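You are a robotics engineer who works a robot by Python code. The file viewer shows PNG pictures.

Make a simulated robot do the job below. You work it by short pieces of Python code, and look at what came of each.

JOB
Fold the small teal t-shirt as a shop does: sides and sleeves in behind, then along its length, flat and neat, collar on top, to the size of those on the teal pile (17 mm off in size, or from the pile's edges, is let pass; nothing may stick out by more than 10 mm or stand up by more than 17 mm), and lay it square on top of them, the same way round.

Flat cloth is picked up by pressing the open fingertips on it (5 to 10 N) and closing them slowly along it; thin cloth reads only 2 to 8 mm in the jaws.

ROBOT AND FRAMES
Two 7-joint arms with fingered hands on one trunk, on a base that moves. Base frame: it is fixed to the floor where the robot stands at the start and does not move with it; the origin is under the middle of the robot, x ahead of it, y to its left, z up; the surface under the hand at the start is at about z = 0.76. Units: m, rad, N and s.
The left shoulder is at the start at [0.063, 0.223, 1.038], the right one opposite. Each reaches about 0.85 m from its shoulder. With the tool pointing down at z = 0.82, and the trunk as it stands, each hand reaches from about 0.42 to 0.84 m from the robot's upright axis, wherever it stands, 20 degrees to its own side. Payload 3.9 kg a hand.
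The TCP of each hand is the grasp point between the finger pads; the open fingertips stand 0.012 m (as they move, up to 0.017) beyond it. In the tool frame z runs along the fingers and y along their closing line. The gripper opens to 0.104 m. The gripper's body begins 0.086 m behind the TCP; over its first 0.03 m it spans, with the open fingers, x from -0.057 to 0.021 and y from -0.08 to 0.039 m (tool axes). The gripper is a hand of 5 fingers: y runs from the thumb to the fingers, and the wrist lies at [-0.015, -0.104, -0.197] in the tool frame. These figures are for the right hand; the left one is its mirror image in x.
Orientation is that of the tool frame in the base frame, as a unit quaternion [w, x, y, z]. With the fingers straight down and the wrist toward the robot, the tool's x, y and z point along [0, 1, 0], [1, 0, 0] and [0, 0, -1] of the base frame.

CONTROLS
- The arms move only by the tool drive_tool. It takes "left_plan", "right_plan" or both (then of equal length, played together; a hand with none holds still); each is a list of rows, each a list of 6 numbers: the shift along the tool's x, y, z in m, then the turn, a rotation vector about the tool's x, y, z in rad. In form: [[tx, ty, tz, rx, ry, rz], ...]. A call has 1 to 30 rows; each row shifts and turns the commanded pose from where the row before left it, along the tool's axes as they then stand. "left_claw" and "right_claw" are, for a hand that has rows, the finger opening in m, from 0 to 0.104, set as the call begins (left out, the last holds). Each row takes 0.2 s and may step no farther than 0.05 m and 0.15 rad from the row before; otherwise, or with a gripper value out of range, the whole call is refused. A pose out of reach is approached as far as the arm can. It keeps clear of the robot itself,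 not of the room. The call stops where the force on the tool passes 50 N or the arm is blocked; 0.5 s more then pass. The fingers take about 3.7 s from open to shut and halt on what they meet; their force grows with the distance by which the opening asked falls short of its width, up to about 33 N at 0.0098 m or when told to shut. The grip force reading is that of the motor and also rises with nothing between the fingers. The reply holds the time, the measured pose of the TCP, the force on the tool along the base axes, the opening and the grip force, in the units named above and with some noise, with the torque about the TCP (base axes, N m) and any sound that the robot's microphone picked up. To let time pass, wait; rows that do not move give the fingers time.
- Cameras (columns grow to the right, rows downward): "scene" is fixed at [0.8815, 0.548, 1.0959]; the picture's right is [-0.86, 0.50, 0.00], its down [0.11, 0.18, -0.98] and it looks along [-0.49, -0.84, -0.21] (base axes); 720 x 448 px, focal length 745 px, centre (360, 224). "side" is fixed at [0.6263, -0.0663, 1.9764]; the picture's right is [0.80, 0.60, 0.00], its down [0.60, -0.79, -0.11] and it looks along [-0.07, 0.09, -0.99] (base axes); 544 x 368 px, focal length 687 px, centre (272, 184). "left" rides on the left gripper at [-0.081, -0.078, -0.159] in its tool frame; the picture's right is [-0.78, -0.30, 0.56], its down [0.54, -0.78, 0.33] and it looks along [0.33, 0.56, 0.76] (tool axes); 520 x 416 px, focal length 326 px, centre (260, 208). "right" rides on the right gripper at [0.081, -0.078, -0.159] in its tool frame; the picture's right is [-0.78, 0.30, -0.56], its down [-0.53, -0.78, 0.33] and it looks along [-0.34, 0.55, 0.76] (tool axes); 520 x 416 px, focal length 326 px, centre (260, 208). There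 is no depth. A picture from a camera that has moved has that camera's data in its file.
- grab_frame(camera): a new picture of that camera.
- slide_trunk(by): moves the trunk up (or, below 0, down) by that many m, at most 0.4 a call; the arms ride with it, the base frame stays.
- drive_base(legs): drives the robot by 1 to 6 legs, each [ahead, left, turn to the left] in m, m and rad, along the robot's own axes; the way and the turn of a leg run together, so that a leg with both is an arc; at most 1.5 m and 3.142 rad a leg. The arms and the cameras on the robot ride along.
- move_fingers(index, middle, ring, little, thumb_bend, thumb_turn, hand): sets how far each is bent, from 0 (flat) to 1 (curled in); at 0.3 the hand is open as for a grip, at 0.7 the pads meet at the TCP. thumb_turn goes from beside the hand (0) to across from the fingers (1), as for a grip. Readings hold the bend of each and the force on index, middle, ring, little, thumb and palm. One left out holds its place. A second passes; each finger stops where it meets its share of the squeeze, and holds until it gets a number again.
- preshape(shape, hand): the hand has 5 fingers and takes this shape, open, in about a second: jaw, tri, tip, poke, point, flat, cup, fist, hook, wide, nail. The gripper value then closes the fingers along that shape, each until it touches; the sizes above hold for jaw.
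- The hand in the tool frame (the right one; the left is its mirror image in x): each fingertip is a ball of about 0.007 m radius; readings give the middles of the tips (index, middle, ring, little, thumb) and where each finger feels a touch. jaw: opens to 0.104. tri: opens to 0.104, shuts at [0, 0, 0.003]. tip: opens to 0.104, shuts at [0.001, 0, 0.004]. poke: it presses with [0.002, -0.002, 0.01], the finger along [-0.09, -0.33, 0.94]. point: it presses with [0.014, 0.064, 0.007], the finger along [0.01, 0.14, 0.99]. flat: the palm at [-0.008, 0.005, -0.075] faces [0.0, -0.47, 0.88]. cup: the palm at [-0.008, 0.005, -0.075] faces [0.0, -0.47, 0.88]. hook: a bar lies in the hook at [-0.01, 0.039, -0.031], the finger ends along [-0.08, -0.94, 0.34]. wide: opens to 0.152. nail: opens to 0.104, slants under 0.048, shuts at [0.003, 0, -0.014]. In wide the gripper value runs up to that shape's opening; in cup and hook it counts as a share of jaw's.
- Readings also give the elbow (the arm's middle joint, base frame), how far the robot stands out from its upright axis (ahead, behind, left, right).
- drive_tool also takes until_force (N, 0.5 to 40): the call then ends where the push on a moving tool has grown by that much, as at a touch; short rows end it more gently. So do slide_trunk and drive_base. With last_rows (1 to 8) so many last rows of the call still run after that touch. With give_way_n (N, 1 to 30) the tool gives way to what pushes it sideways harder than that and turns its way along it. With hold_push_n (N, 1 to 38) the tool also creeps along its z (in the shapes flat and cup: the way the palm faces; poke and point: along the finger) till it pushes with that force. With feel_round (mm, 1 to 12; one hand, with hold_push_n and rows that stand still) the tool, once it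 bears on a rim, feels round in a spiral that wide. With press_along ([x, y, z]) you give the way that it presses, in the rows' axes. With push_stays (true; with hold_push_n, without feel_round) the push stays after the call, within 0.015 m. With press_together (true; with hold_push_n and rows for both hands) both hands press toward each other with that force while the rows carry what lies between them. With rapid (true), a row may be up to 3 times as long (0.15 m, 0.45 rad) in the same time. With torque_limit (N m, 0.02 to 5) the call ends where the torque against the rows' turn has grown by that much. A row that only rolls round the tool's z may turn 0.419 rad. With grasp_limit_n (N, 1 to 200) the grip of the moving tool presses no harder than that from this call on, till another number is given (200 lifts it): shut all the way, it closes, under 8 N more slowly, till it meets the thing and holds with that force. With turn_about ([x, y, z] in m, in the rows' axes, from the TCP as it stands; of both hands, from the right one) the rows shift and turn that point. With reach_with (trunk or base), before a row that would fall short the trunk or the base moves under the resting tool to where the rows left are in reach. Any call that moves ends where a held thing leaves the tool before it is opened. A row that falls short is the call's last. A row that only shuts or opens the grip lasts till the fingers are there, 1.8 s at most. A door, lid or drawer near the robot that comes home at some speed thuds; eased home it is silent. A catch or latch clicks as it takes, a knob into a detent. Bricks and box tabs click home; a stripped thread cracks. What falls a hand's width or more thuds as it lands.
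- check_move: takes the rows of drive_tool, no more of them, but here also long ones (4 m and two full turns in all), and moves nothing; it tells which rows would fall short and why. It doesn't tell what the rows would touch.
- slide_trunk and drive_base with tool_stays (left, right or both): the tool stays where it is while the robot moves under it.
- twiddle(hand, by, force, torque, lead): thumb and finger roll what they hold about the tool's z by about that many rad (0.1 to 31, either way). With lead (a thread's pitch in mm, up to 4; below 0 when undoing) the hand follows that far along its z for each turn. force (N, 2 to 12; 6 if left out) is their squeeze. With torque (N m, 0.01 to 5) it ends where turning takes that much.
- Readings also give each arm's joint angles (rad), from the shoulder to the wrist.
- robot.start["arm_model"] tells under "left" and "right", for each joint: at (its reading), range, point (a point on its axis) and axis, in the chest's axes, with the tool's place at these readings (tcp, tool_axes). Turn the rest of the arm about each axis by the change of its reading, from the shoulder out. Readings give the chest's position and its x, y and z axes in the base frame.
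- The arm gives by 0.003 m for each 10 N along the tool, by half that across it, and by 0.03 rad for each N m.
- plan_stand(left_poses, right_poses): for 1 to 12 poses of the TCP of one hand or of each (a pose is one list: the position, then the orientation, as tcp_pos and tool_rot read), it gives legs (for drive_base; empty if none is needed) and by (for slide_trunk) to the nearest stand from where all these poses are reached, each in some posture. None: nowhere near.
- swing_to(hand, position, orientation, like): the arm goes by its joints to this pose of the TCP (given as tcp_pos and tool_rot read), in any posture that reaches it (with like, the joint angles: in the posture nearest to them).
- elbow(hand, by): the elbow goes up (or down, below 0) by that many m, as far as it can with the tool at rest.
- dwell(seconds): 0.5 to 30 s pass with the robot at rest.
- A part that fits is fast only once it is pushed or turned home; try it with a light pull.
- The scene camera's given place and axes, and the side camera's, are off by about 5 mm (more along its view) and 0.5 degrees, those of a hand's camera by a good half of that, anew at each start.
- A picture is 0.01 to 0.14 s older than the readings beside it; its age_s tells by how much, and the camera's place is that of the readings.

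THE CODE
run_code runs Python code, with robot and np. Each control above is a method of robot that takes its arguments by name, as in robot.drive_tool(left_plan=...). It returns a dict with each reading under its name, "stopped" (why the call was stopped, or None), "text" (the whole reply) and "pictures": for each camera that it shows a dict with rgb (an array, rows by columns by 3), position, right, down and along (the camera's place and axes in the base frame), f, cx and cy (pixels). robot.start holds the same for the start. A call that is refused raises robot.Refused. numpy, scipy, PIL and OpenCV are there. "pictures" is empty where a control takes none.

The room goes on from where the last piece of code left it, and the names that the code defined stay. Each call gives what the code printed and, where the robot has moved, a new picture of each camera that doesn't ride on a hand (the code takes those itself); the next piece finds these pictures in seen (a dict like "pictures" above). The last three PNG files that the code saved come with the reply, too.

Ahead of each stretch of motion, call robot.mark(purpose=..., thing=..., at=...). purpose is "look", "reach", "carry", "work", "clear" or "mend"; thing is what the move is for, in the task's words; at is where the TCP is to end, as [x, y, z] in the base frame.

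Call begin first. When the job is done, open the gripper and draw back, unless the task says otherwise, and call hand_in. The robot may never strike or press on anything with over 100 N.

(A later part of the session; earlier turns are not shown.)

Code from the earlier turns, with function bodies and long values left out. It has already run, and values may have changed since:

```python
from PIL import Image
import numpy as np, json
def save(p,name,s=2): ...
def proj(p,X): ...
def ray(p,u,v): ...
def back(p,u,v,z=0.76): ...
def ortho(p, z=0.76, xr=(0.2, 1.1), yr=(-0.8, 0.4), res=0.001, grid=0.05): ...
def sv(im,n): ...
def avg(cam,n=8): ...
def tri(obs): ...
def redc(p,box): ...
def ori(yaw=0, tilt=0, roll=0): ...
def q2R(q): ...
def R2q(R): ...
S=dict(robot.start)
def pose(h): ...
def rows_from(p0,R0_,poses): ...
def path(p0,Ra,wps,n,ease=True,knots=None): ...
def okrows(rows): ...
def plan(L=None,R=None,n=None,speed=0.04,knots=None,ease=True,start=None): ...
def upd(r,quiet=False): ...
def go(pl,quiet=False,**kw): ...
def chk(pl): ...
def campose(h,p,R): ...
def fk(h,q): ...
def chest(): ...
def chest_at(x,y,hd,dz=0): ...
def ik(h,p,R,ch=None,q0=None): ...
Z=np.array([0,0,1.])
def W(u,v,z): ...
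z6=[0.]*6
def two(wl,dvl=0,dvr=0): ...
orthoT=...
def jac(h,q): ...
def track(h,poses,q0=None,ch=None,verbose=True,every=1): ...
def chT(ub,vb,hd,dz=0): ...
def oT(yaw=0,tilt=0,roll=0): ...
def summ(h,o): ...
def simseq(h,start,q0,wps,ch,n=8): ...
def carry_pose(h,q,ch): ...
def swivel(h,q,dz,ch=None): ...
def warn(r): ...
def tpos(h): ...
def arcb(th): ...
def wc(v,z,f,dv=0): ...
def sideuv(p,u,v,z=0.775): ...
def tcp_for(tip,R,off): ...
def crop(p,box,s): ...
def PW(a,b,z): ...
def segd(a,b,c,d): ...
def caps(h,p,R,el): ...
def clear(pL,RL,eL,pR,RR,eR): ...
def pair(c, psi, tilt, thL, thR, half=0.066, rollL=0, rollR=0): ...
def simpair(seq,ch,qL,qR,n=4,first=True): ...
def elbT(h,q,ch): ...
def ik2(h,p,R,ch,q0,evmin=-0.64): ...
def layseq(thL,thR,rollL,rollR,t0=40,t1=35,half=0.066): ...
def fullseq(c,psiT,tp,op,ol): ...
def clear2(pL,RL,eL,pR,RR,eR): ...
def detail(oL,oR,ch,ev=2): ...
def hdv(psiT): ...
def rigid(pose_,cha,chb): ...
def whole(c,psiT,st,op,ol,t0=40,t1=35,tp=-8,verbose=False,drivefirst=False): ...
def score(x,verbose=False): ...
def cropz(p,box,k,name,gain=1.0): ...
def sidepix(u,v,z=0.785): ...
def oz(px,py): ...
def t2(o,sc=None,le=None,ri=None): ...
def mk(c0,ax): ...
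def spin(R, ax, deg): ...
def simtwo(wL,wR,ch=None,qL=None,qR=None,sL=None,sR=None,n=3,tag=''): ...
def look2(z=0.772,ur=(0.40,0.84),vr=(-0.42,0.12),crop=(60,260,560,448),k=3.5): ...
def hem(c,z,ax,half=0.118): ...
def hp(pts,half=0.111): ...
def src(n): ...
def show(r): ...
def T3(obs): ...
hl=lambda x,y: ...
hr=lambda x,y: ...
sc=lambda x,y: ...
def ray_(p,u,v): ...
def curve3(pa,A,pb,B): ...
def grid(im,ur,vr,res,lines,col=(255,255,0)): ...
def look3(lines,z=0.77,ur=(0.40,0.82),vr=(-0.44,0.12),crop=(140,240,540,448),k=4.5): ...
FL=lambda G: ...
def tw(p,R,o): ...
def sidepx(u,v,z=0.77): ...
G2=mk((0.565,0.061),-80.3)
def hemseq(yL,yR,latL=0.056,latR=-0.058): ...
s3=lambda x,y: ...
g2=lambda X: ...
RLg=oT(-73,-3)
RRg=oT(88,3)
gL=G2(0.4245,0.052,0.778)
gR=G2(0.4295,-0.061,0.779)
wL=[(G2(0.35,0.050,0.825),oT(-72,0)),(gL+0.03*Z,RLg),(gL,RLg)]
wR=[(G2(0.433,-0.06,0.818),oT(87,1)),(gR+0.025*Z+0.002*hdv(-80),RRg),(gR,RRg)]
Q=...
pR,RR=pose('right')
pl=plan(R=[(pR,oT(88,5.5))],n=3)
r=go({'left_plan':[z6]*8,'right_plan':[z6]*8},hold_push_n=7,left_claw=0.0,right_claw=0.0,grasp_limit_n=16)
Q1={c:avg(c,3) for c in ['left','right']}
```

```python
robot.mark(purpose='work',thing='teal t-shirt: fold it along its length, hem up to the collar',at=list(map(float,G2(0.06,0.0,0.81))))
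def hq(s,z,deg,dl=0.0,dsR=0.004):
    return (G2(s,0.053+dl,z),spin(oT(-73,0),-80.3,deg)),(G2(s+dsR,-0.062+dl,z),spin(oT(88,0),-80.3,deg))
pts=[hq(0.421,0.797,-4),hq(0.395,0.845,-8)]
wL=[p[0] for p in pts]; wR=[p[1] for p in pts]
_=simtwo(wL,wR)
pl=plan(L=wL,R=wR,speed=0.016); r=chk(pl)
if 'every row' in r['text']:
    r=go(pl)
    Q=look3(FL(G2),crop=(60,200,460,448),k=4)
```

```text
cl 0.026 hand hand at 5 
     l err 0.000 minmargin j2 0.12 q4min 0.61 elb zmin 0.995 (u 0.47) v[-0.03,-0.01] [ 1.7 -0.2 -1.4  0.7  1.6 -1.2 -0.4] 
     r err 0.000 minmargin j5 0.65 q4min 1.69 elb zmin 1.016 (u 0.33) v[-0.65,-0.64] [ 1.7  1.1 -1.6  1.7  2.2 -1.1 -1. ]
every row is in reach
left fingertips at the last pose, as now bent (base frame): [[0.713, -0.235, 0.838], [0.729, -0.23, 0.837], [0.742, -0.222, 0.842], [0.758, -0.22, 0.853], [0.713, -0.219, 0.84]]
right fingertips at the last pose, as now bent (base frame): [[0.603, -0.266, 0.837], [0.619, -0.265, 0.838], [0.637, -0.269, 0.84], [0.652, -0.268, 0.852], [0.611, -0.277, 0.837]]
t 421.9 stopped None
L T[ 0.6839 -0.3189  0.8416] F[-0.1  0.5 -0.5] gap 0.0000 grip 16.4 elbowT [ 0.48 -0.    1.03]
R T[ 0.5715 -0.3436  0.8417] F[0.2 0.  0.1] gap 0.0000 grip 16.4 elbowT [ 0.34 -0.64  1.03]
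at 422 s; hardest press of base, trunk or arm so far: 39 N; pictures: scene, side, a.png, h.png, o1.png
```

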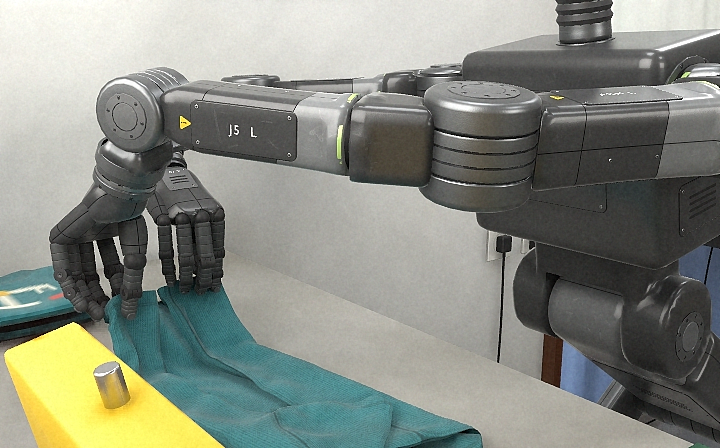

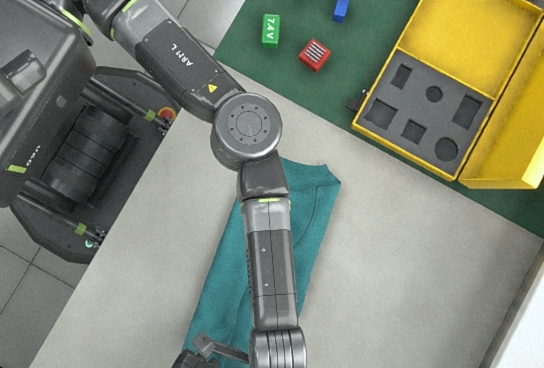

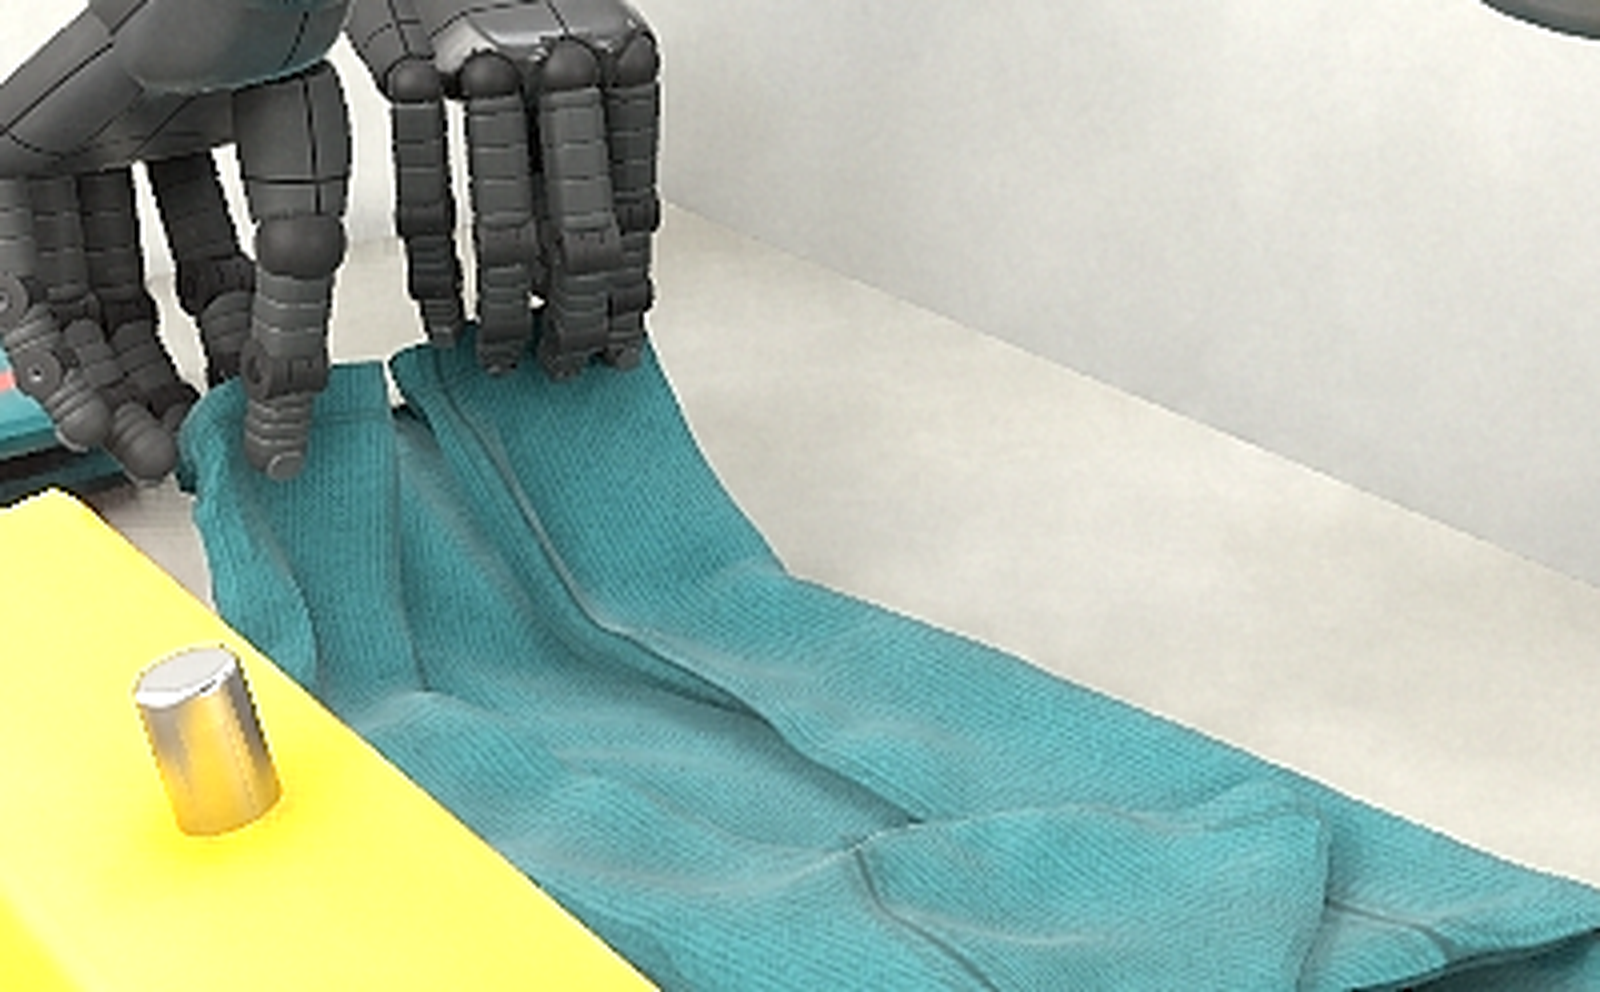

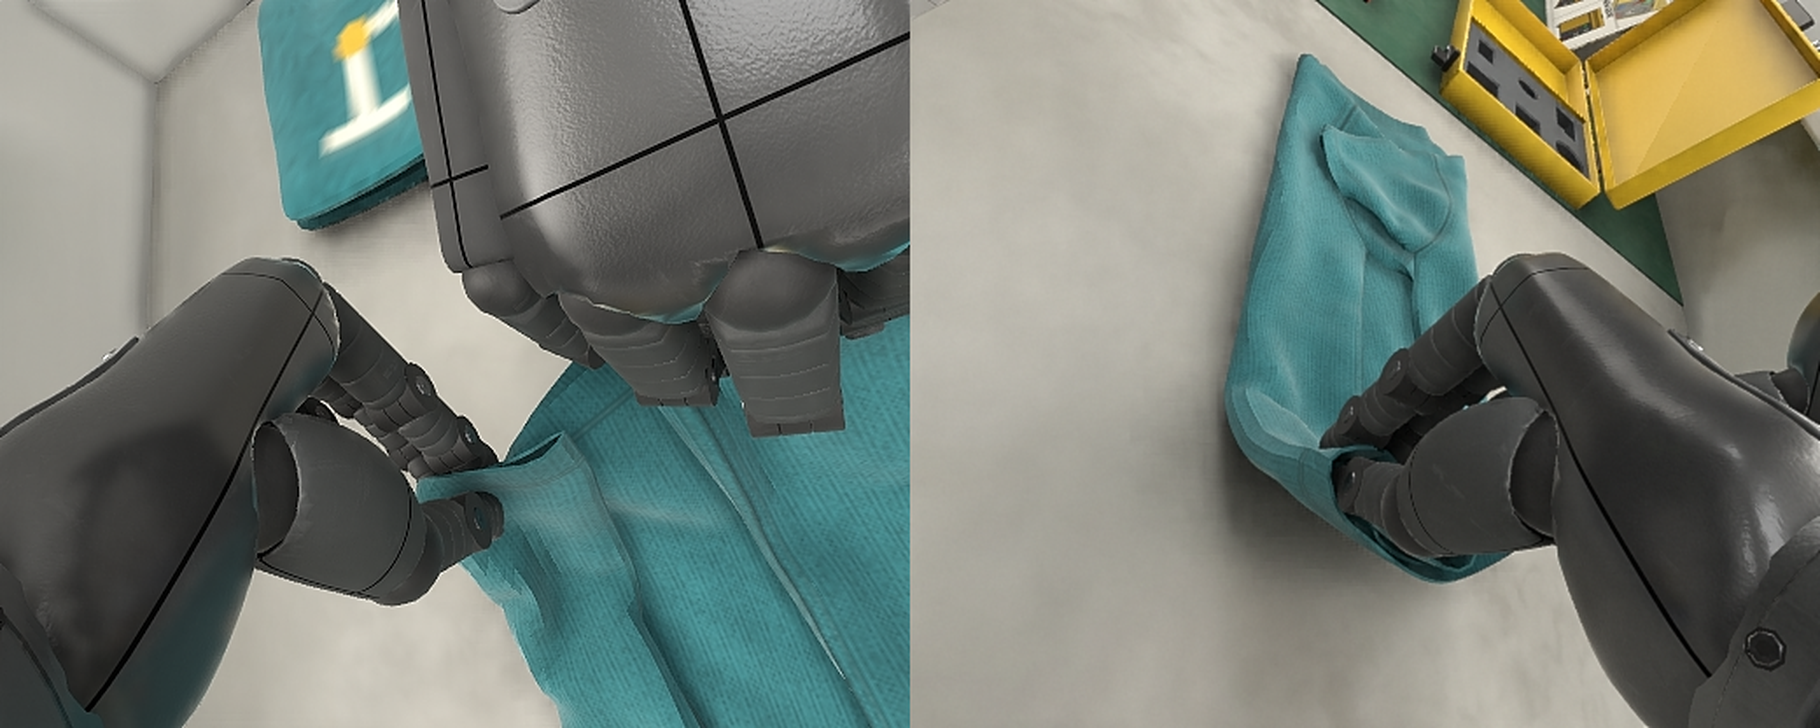

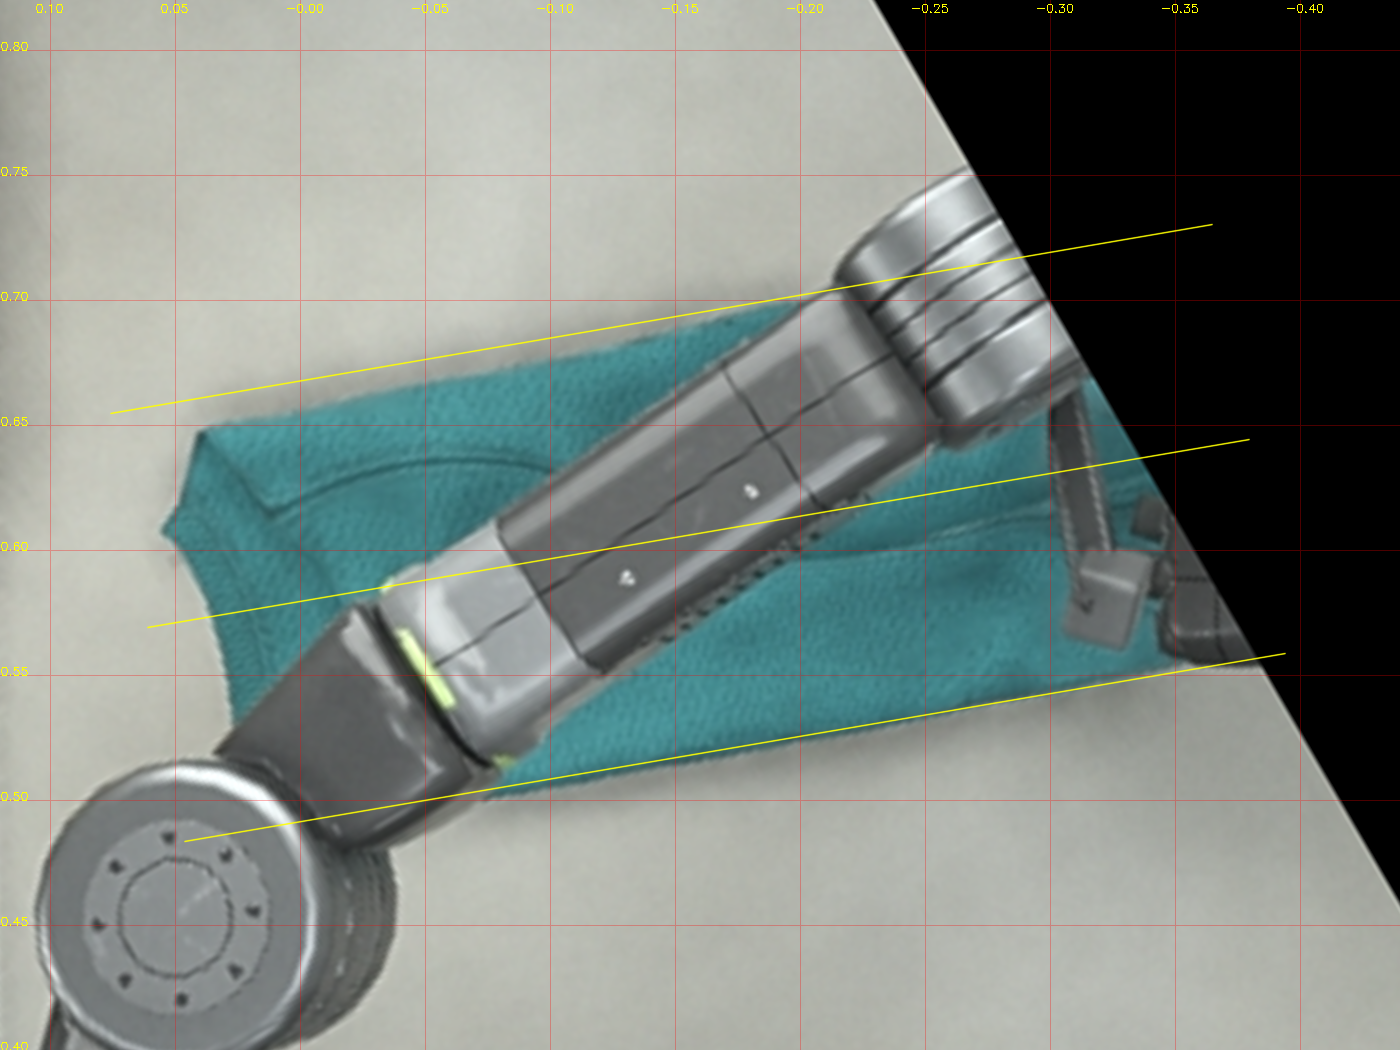

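```python
pts=[hq(0.345,0.895,-3),hq(0.275,0.935,7),hq(0.205,0.915,19),hq(0.145,0.870,30)]
wL=[p[0] for p in pts]; wR=[p[1] for p in pts]; e=hq(0.068,0.812,42)
_=simtwo(wL+[e[0]],wR+[e[1]])
pl=plan(L=wL,R=wR,speed=0.021); r=chk(pl); print(len(pl['left_plan']))
if 'every row' in r['text']:
    r=go(pl)
    Q=look3(FL(G2),crop=(140,200,540,448),k=4)
```

```text
cl 0.025 hand hand at 0 
     l err 0.000 minmargin j2 0.28 q4min 0.89 elb zmin 0.880 (u 0.31) v[0.02,0.32] [ 0.9  0.9 -0.7  1.6  2.3 -0.9 -1.3] 
     r err 0.000 minmargin j2 0.13 q4min 1.33 elb zmin 1.036 (u 0.35) v[-0.64,-0.26] [ 2.  -0.3 -1.9  1.3  1.8 -1.4 -0. ]
every row is in reach
left fingertips at the last pose, as now bent (base frame): [[0.643, 0.002, 0.868], [0.658, 0.006, 0.867], [0.671, 0.017, 0.868], [0.685, 0.026, 0.879], [0.643, 0.016, 0.86]]
right fingertips at the last pose, as now bent (base frame): [[0.532, -0.03, 0.862], [0.548, -0.027, 0.865], [0.565, -0.028, 0.872], [0.578, -0.019, 0.884], [0.54, -0.037, 0.87]]
17
t 426.6 stopped None
L T[ 0.6428 -0.0735  0.8701] F[-0.4  0.4  0.2] gap 0.0000 grip 15.9 elbowT [0.38 0.31 0.94]
R T[ 0.5299 -0.0961  0.8694] F[-0.4 -0.1  1.4] gap 0.0000 grip 16.4 elbowT [ 0.47 -0.39  1.14]
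at 427 s; hardest press of base, trunk or arm so far: 39 N; pictures: scene, side, a.png, h.png, o1.png
```

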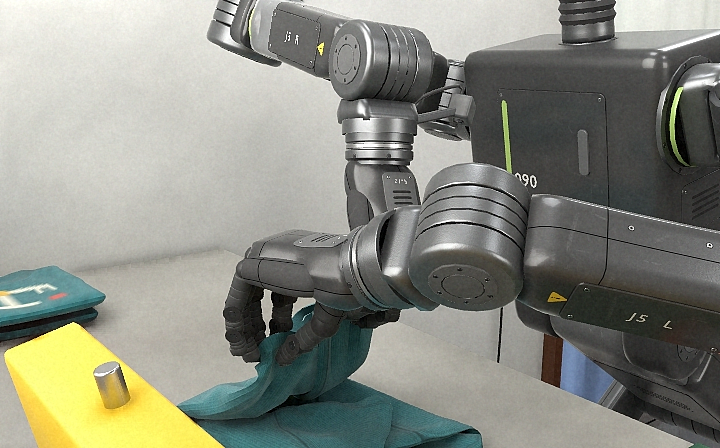

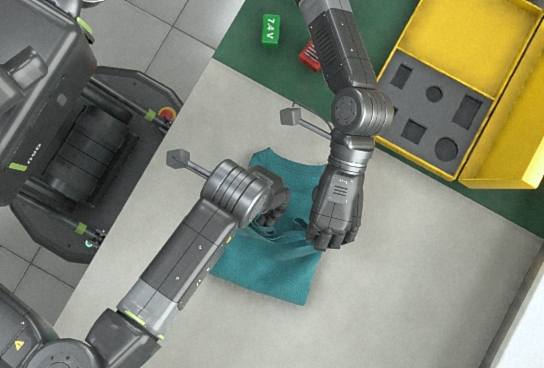

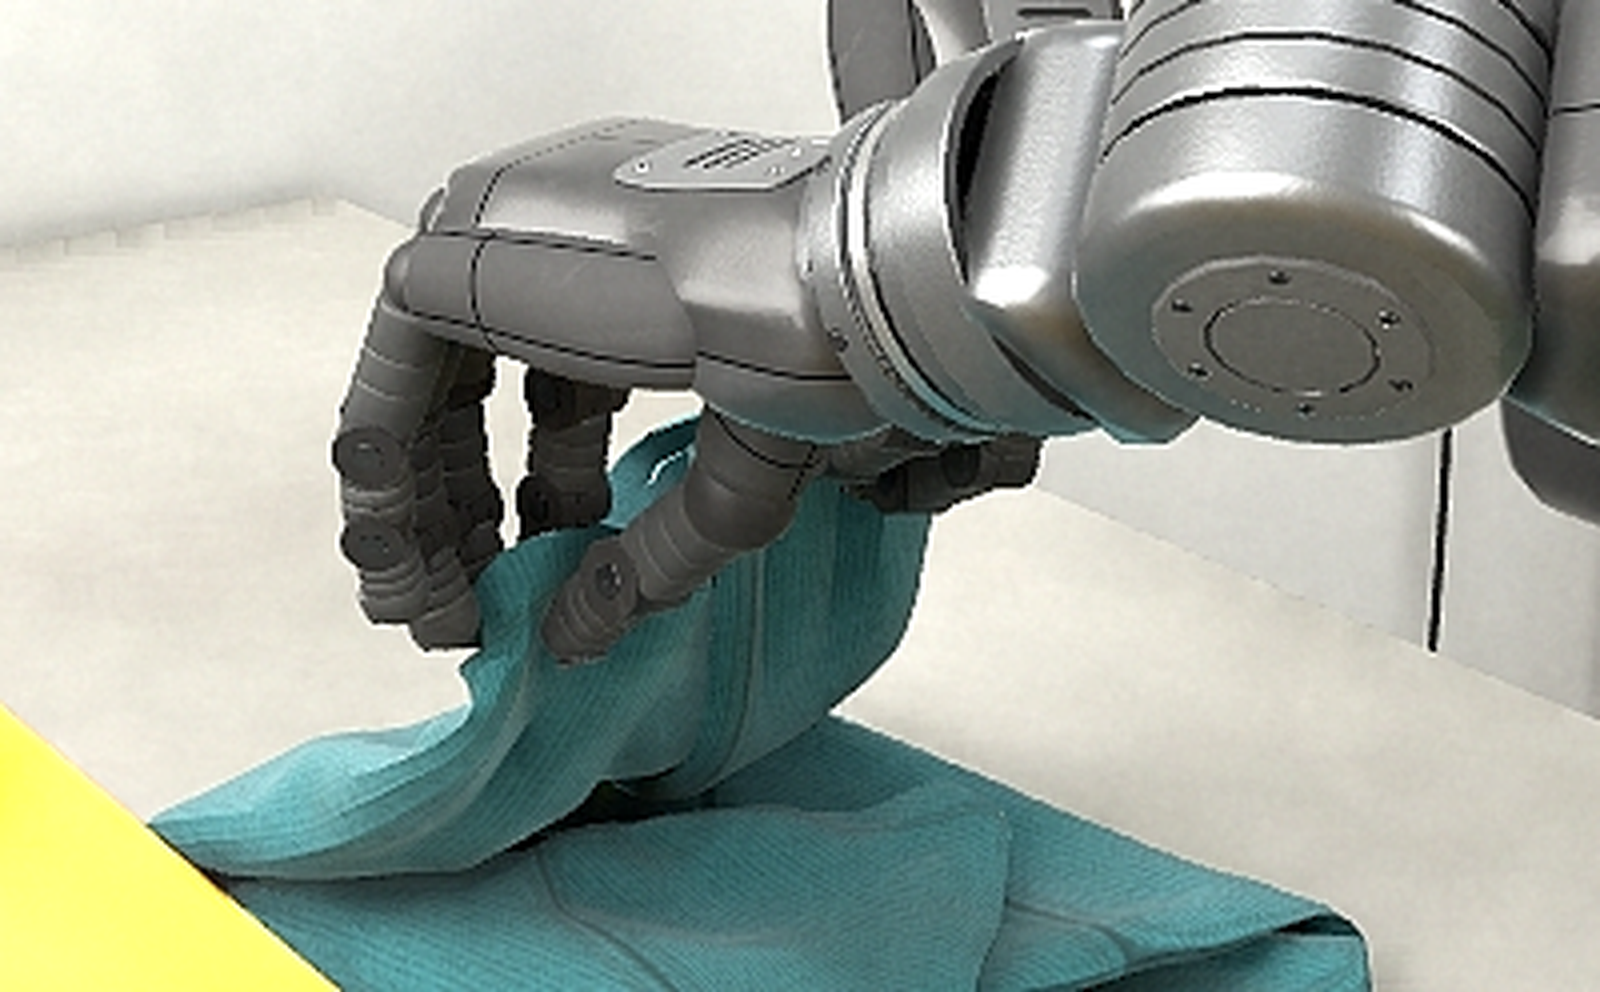

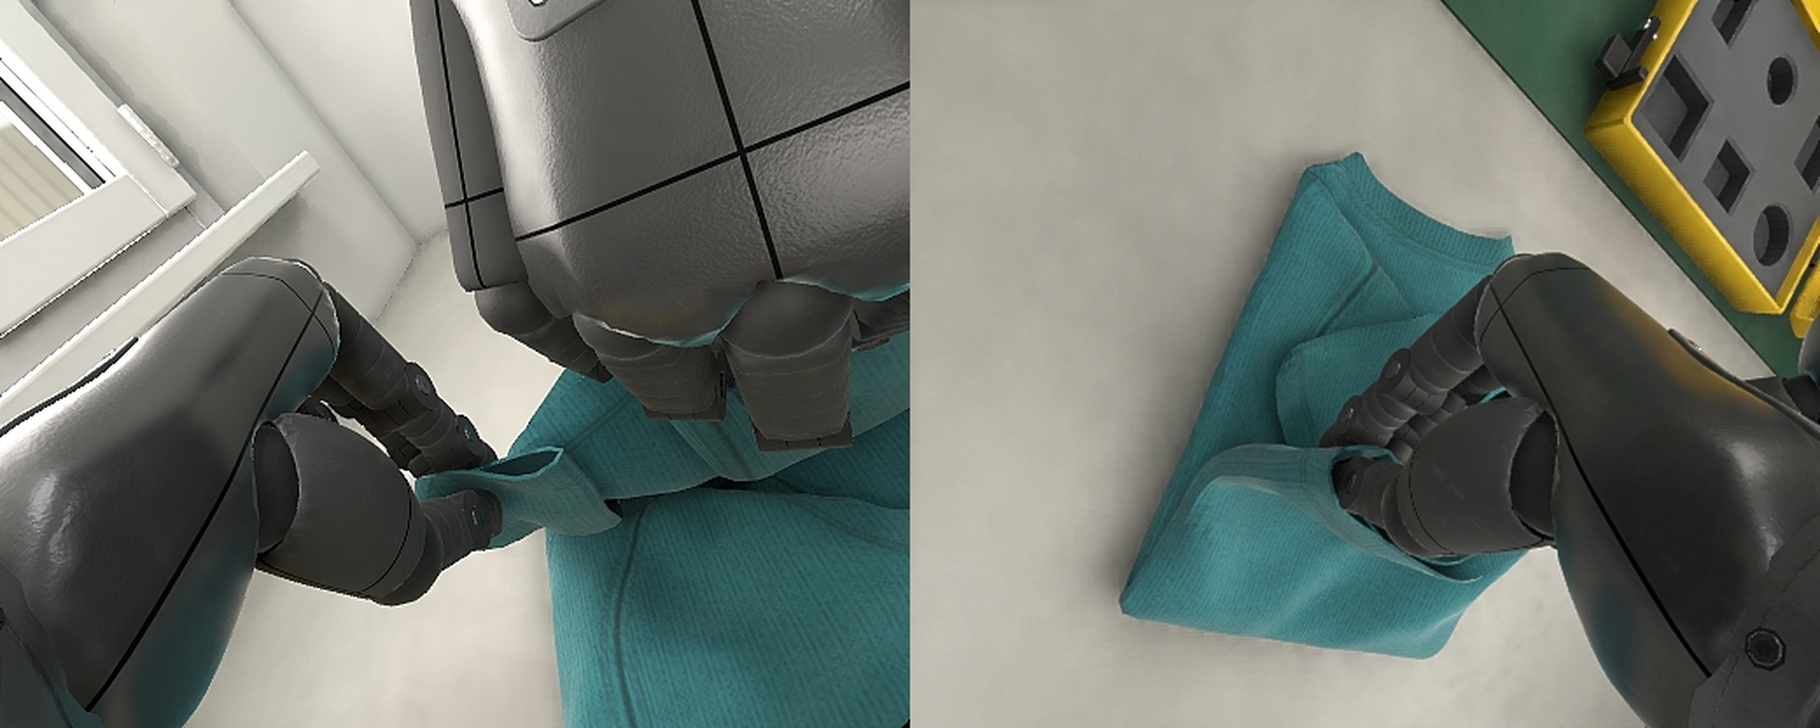

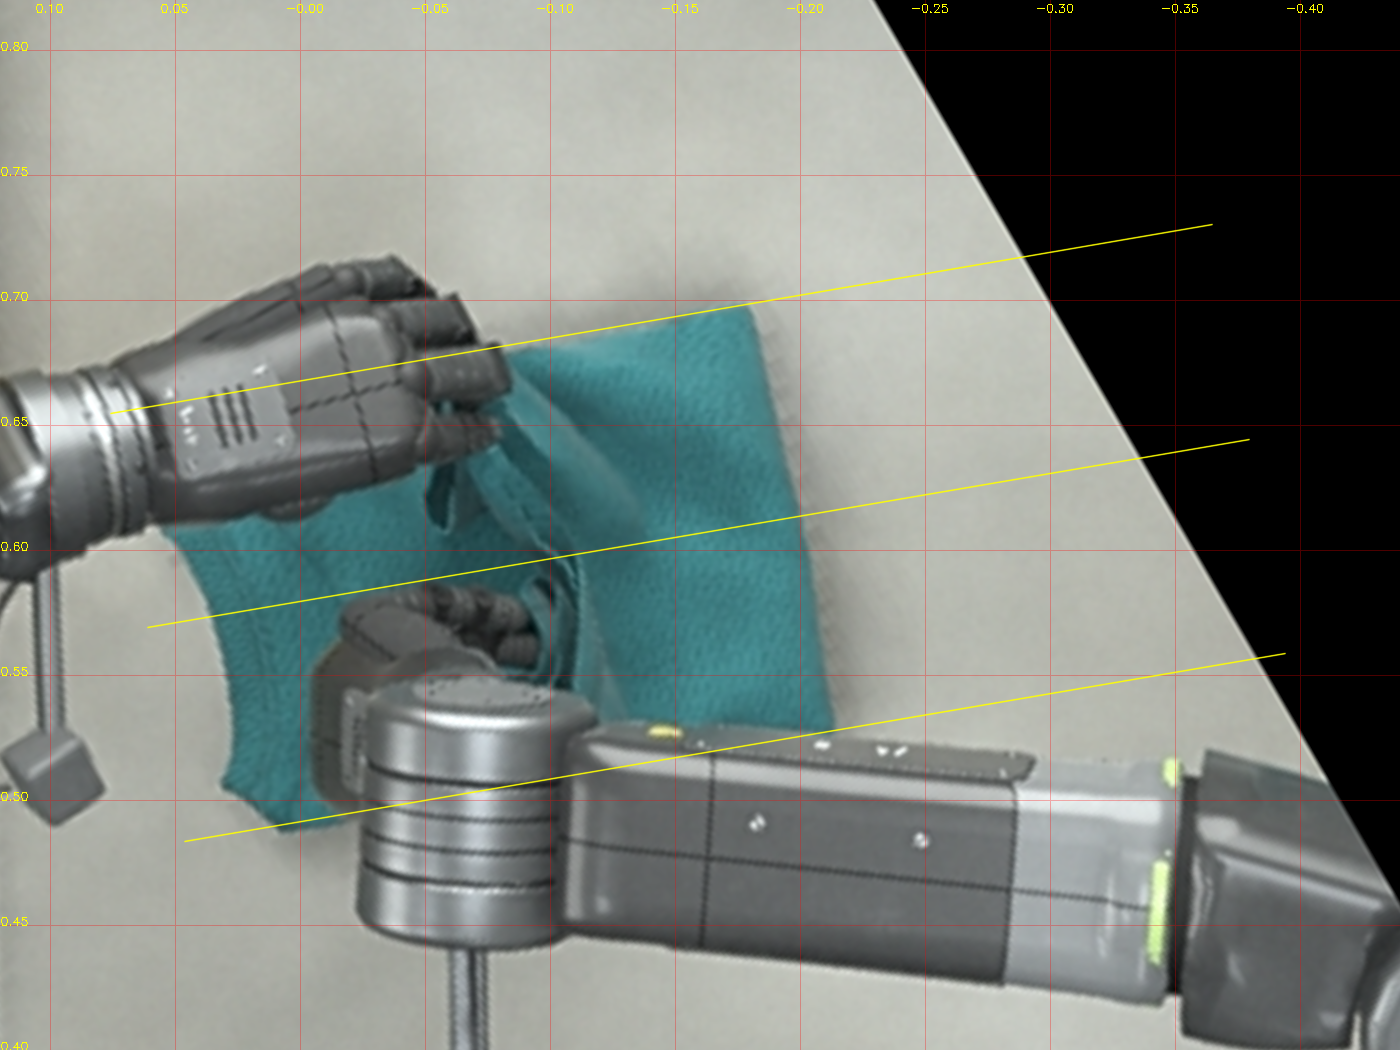

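```python
pts=[hq(0.128,0.903,30),hq(0.100,0.882,35),hq(0.080,0.848,39)]
wL=[p[0] for p in pts]; wR=[p[1] for p in pts]
pl=plan(L=wL,R=wR,speed=0.014); r=chk(pl); print(len(pl['left_plan']))
if 'every row' in r['text']:
    r=go(pl)
    Q=look3(FL(G2),crop=(160,220,560,448),k=4)
```

```text
every row is in reach
left fingertips at the last pose, as now bent (base frame): [[0.623, 0.064, 0.847], [0.639, 0.068, 0.845], [0.652, 0.079, 0.845], [0.665, 0.09, 0.855], [0.624, 0.076, 0.837]]
right fingertips at the last pose, as now bent (base frame): [[0.512, 0.031, 0.84], [0.529, 0.034, 0.843], [0.545, 0.035, 0.852], [0.557, 0.045, 0.862], [0.52, 0.025, 0.849]]
11
t 429.3 stopped None
L T[ 0.6304 -0.009   0.8474] F[-0.2  0.1  0.4] gap 0.0000 grip 15.7 elbowT [0.33 0.33 0.91]
R T[ 0.5172 -0.0322  0.848 ] F[-0.6 -0.2  1.2] gap 0.0000 grip 15.9 elbowT [ 0.48 -0.3   1.1 ]
at 429 s; hardest press of base, trunk or arm so far: 39 N; pictures: scene, side, a.png, h.png, o1.png
```

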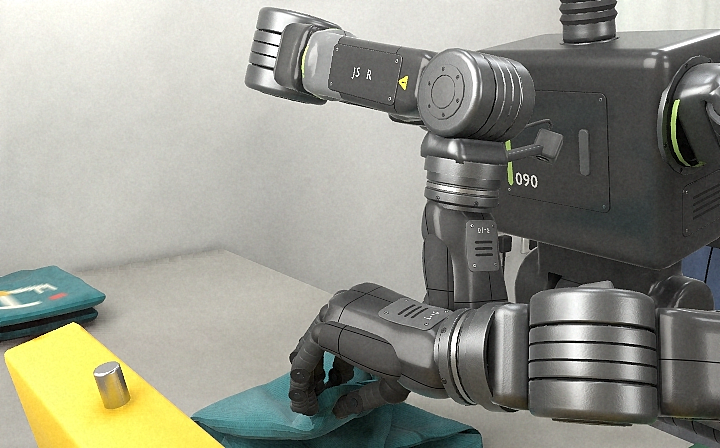

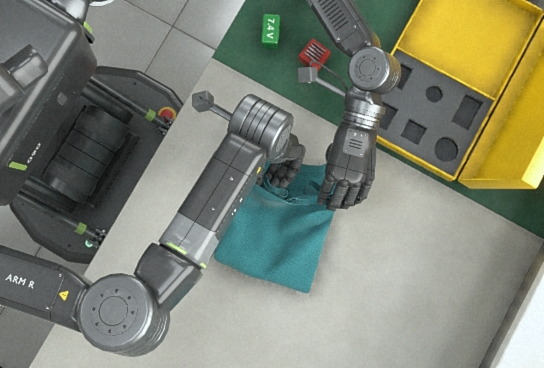

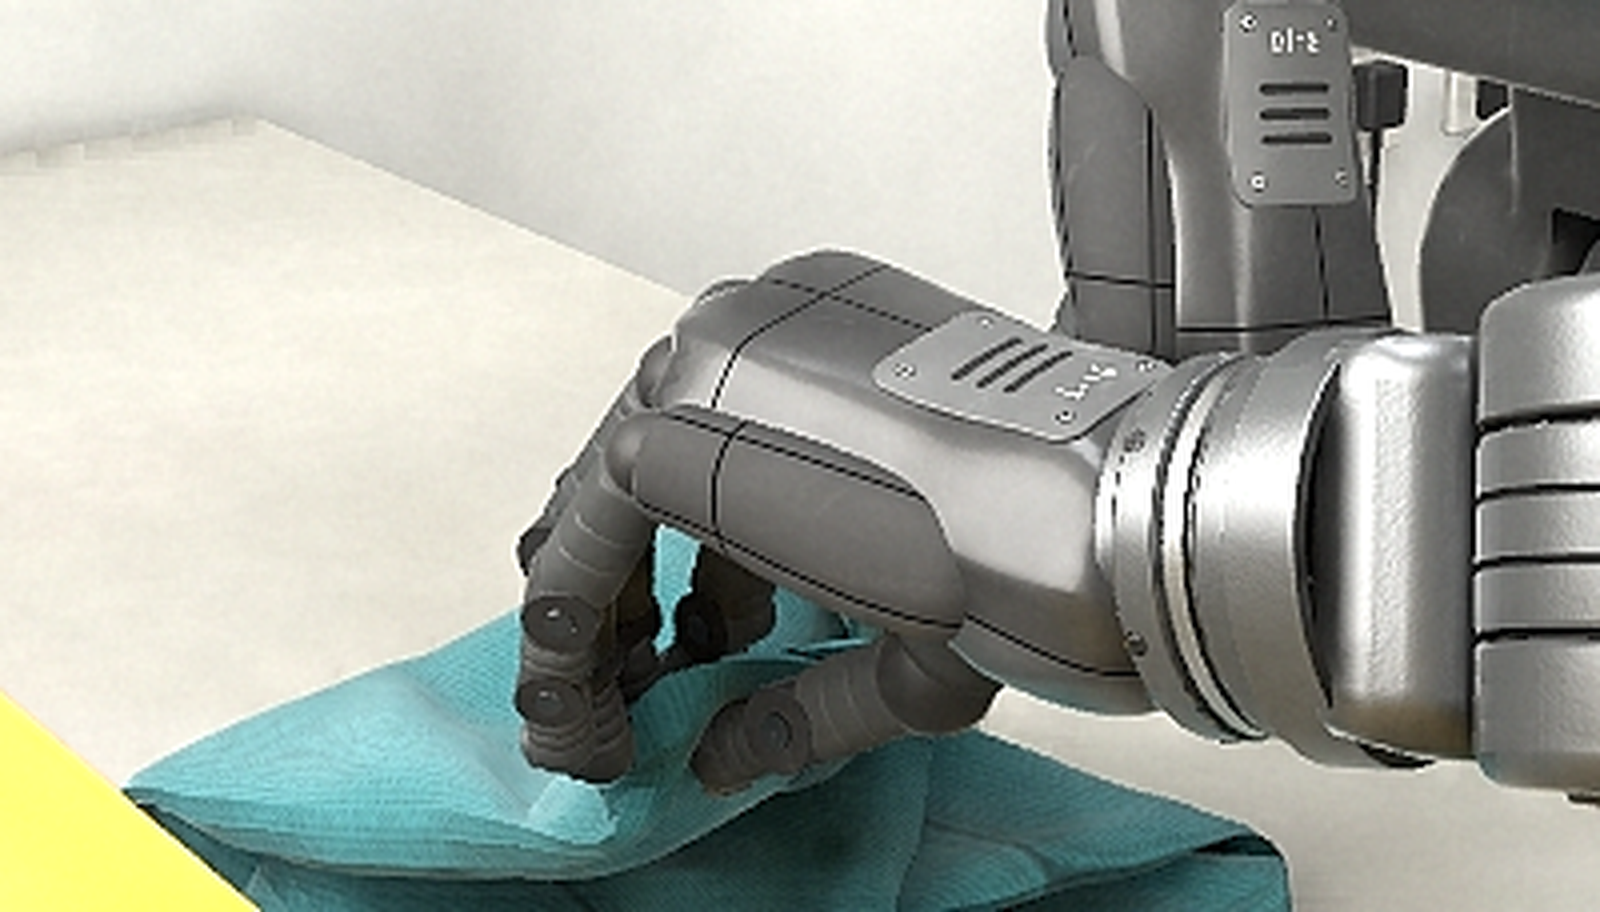

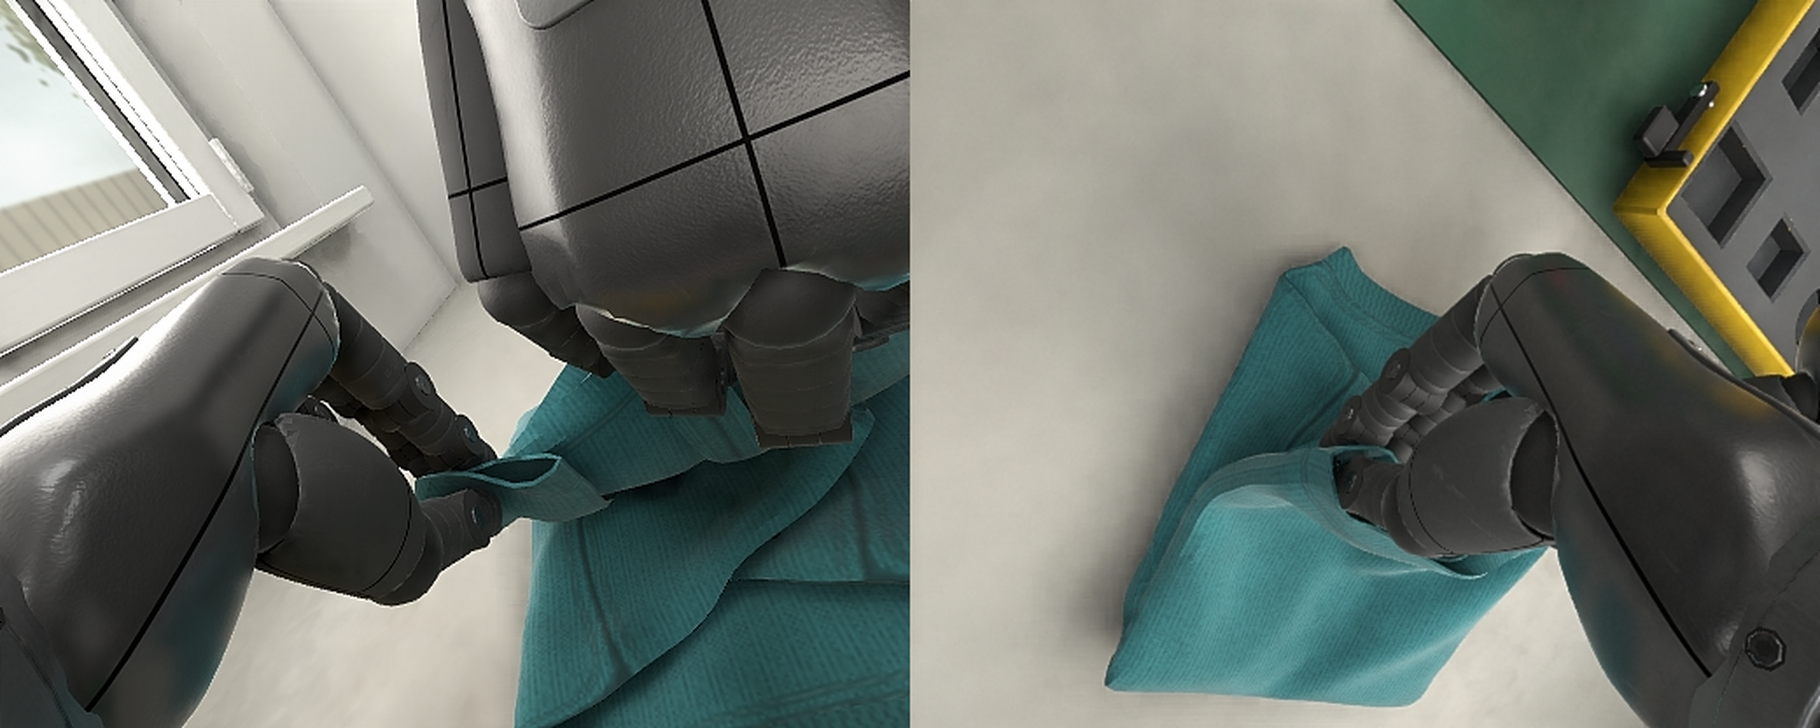

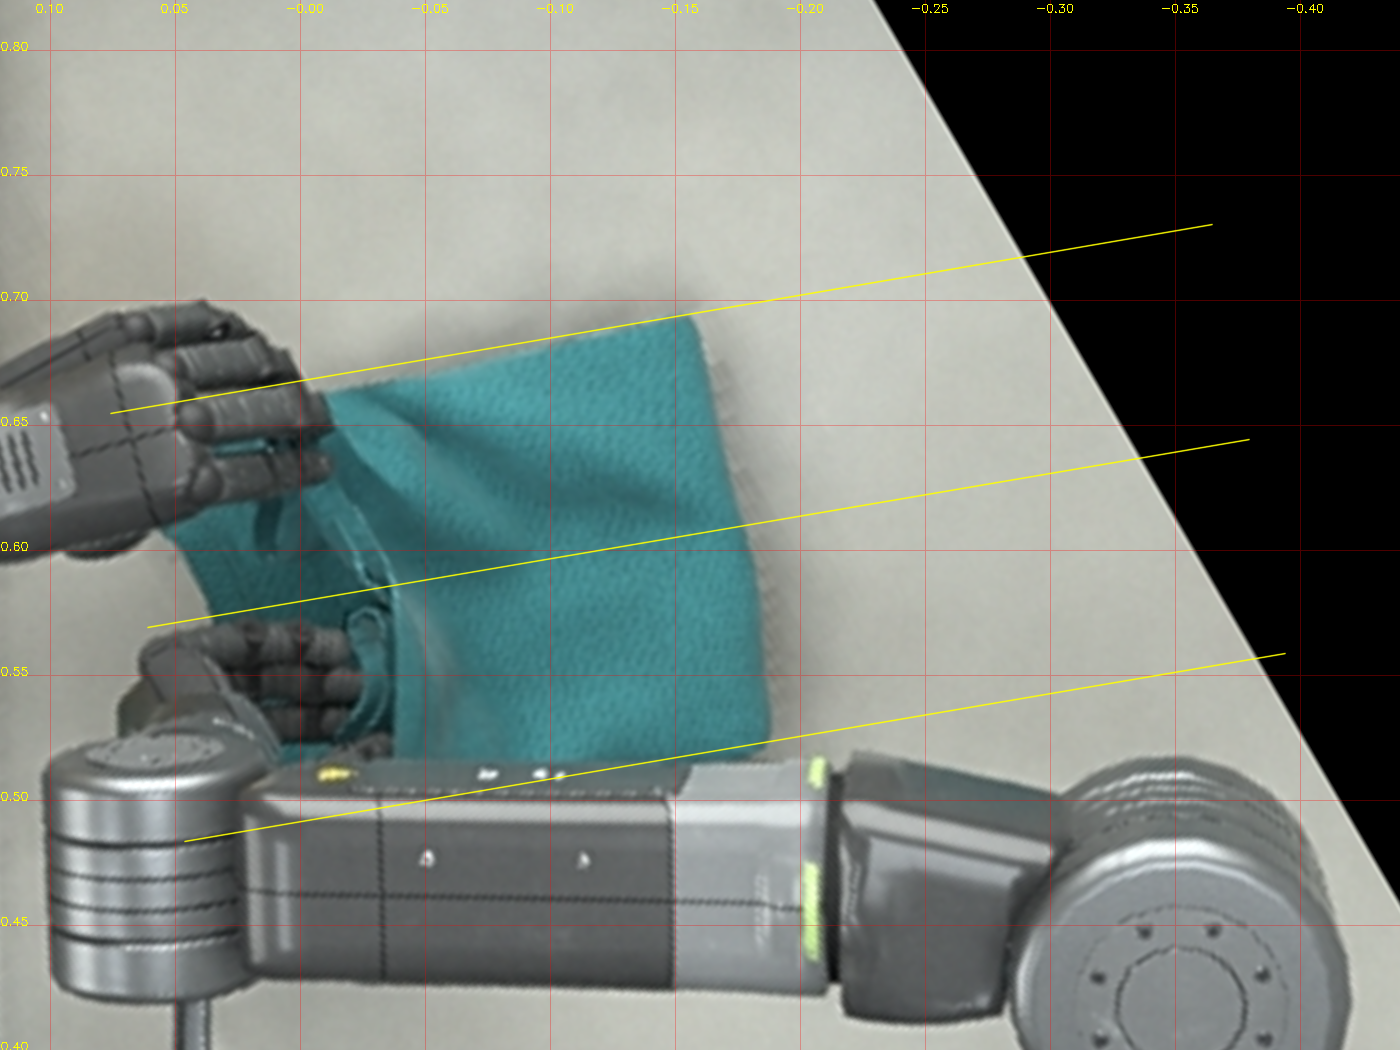

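```python
def hq2(sL,sR,z,dL,dR): return (G2(sL,0.052,z),spin(oT(-73,0),-80.3,dL)),(G2(sR,-0.061,z),spin(oT(88,0),-80.3,dR))
pts=[hq2(0.069,0.073,0.822,37,41),hq2(0.062,0.066,0.803,35,42)]
wL=[p[0] for p in pts]; wR=[p[1] for p in pts]
_=simtwo(wL,wR)
pl=plan(L=wL,R=wR,speed=0.012); r=chk(pl)
if 'every row' in r['text']:
    r=go(pl)
    Q=look3(FL(G2),crop=(160,220,560,448),k=4)
```

```text
cl 0.023 hand hand at 4 
     l err 0.000 minmargin j5 0.60 q4min 1.61 elb zmin 0.900 (u 0.32) v[0.34,0.34] [ 1.   0.9 -0.9  1.6  2.2 -0.9 -1.2] 
     r err 0.000 minmargin j2 0.14 q4min 1.32 elb zmin 1.075 (u 0.47) v[-0.29,-0.26] [ 1.9 -0.3 -1.8  1.3  1.6 -1.5 -0. ]
every row is in reach
left fingertips at the last pose, as now bent (base frame): [[0.618, 0.081, 0.802], [0.633, 0.085, 0.801], [0.646, 0.096, 0.801], [0.66, 0.107, 0.811], [0.618, 0.094, 0.793]]
right fingertips at the last pose, as now bent (base frame): [[0.509, 0.048, 0.795], [0.525, 0.051, 0.798], [0.541, 0.052, 0.807], [0.554, 0.063, 0.817], [0.516, 0.043, 0.804]]
t 431.0 stopped None
L T[0.6271 0.0091 0.8032] F[0.  0.3 0.4] gap 0.0000 grip 15.9 elbowT [0.32 0.34 0.9 ]
R T[ 0.5162 -0.0143  0.8029] F[-0.5  0.   1.4] gap 0.0000 grip 16.4 elbowT [ 0.48 -0.27  1.04]
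at 431 s; hardest press of base, trunk or arm so far: 39 N; pictures: scene, side, a.png, h.png, o1.png
```

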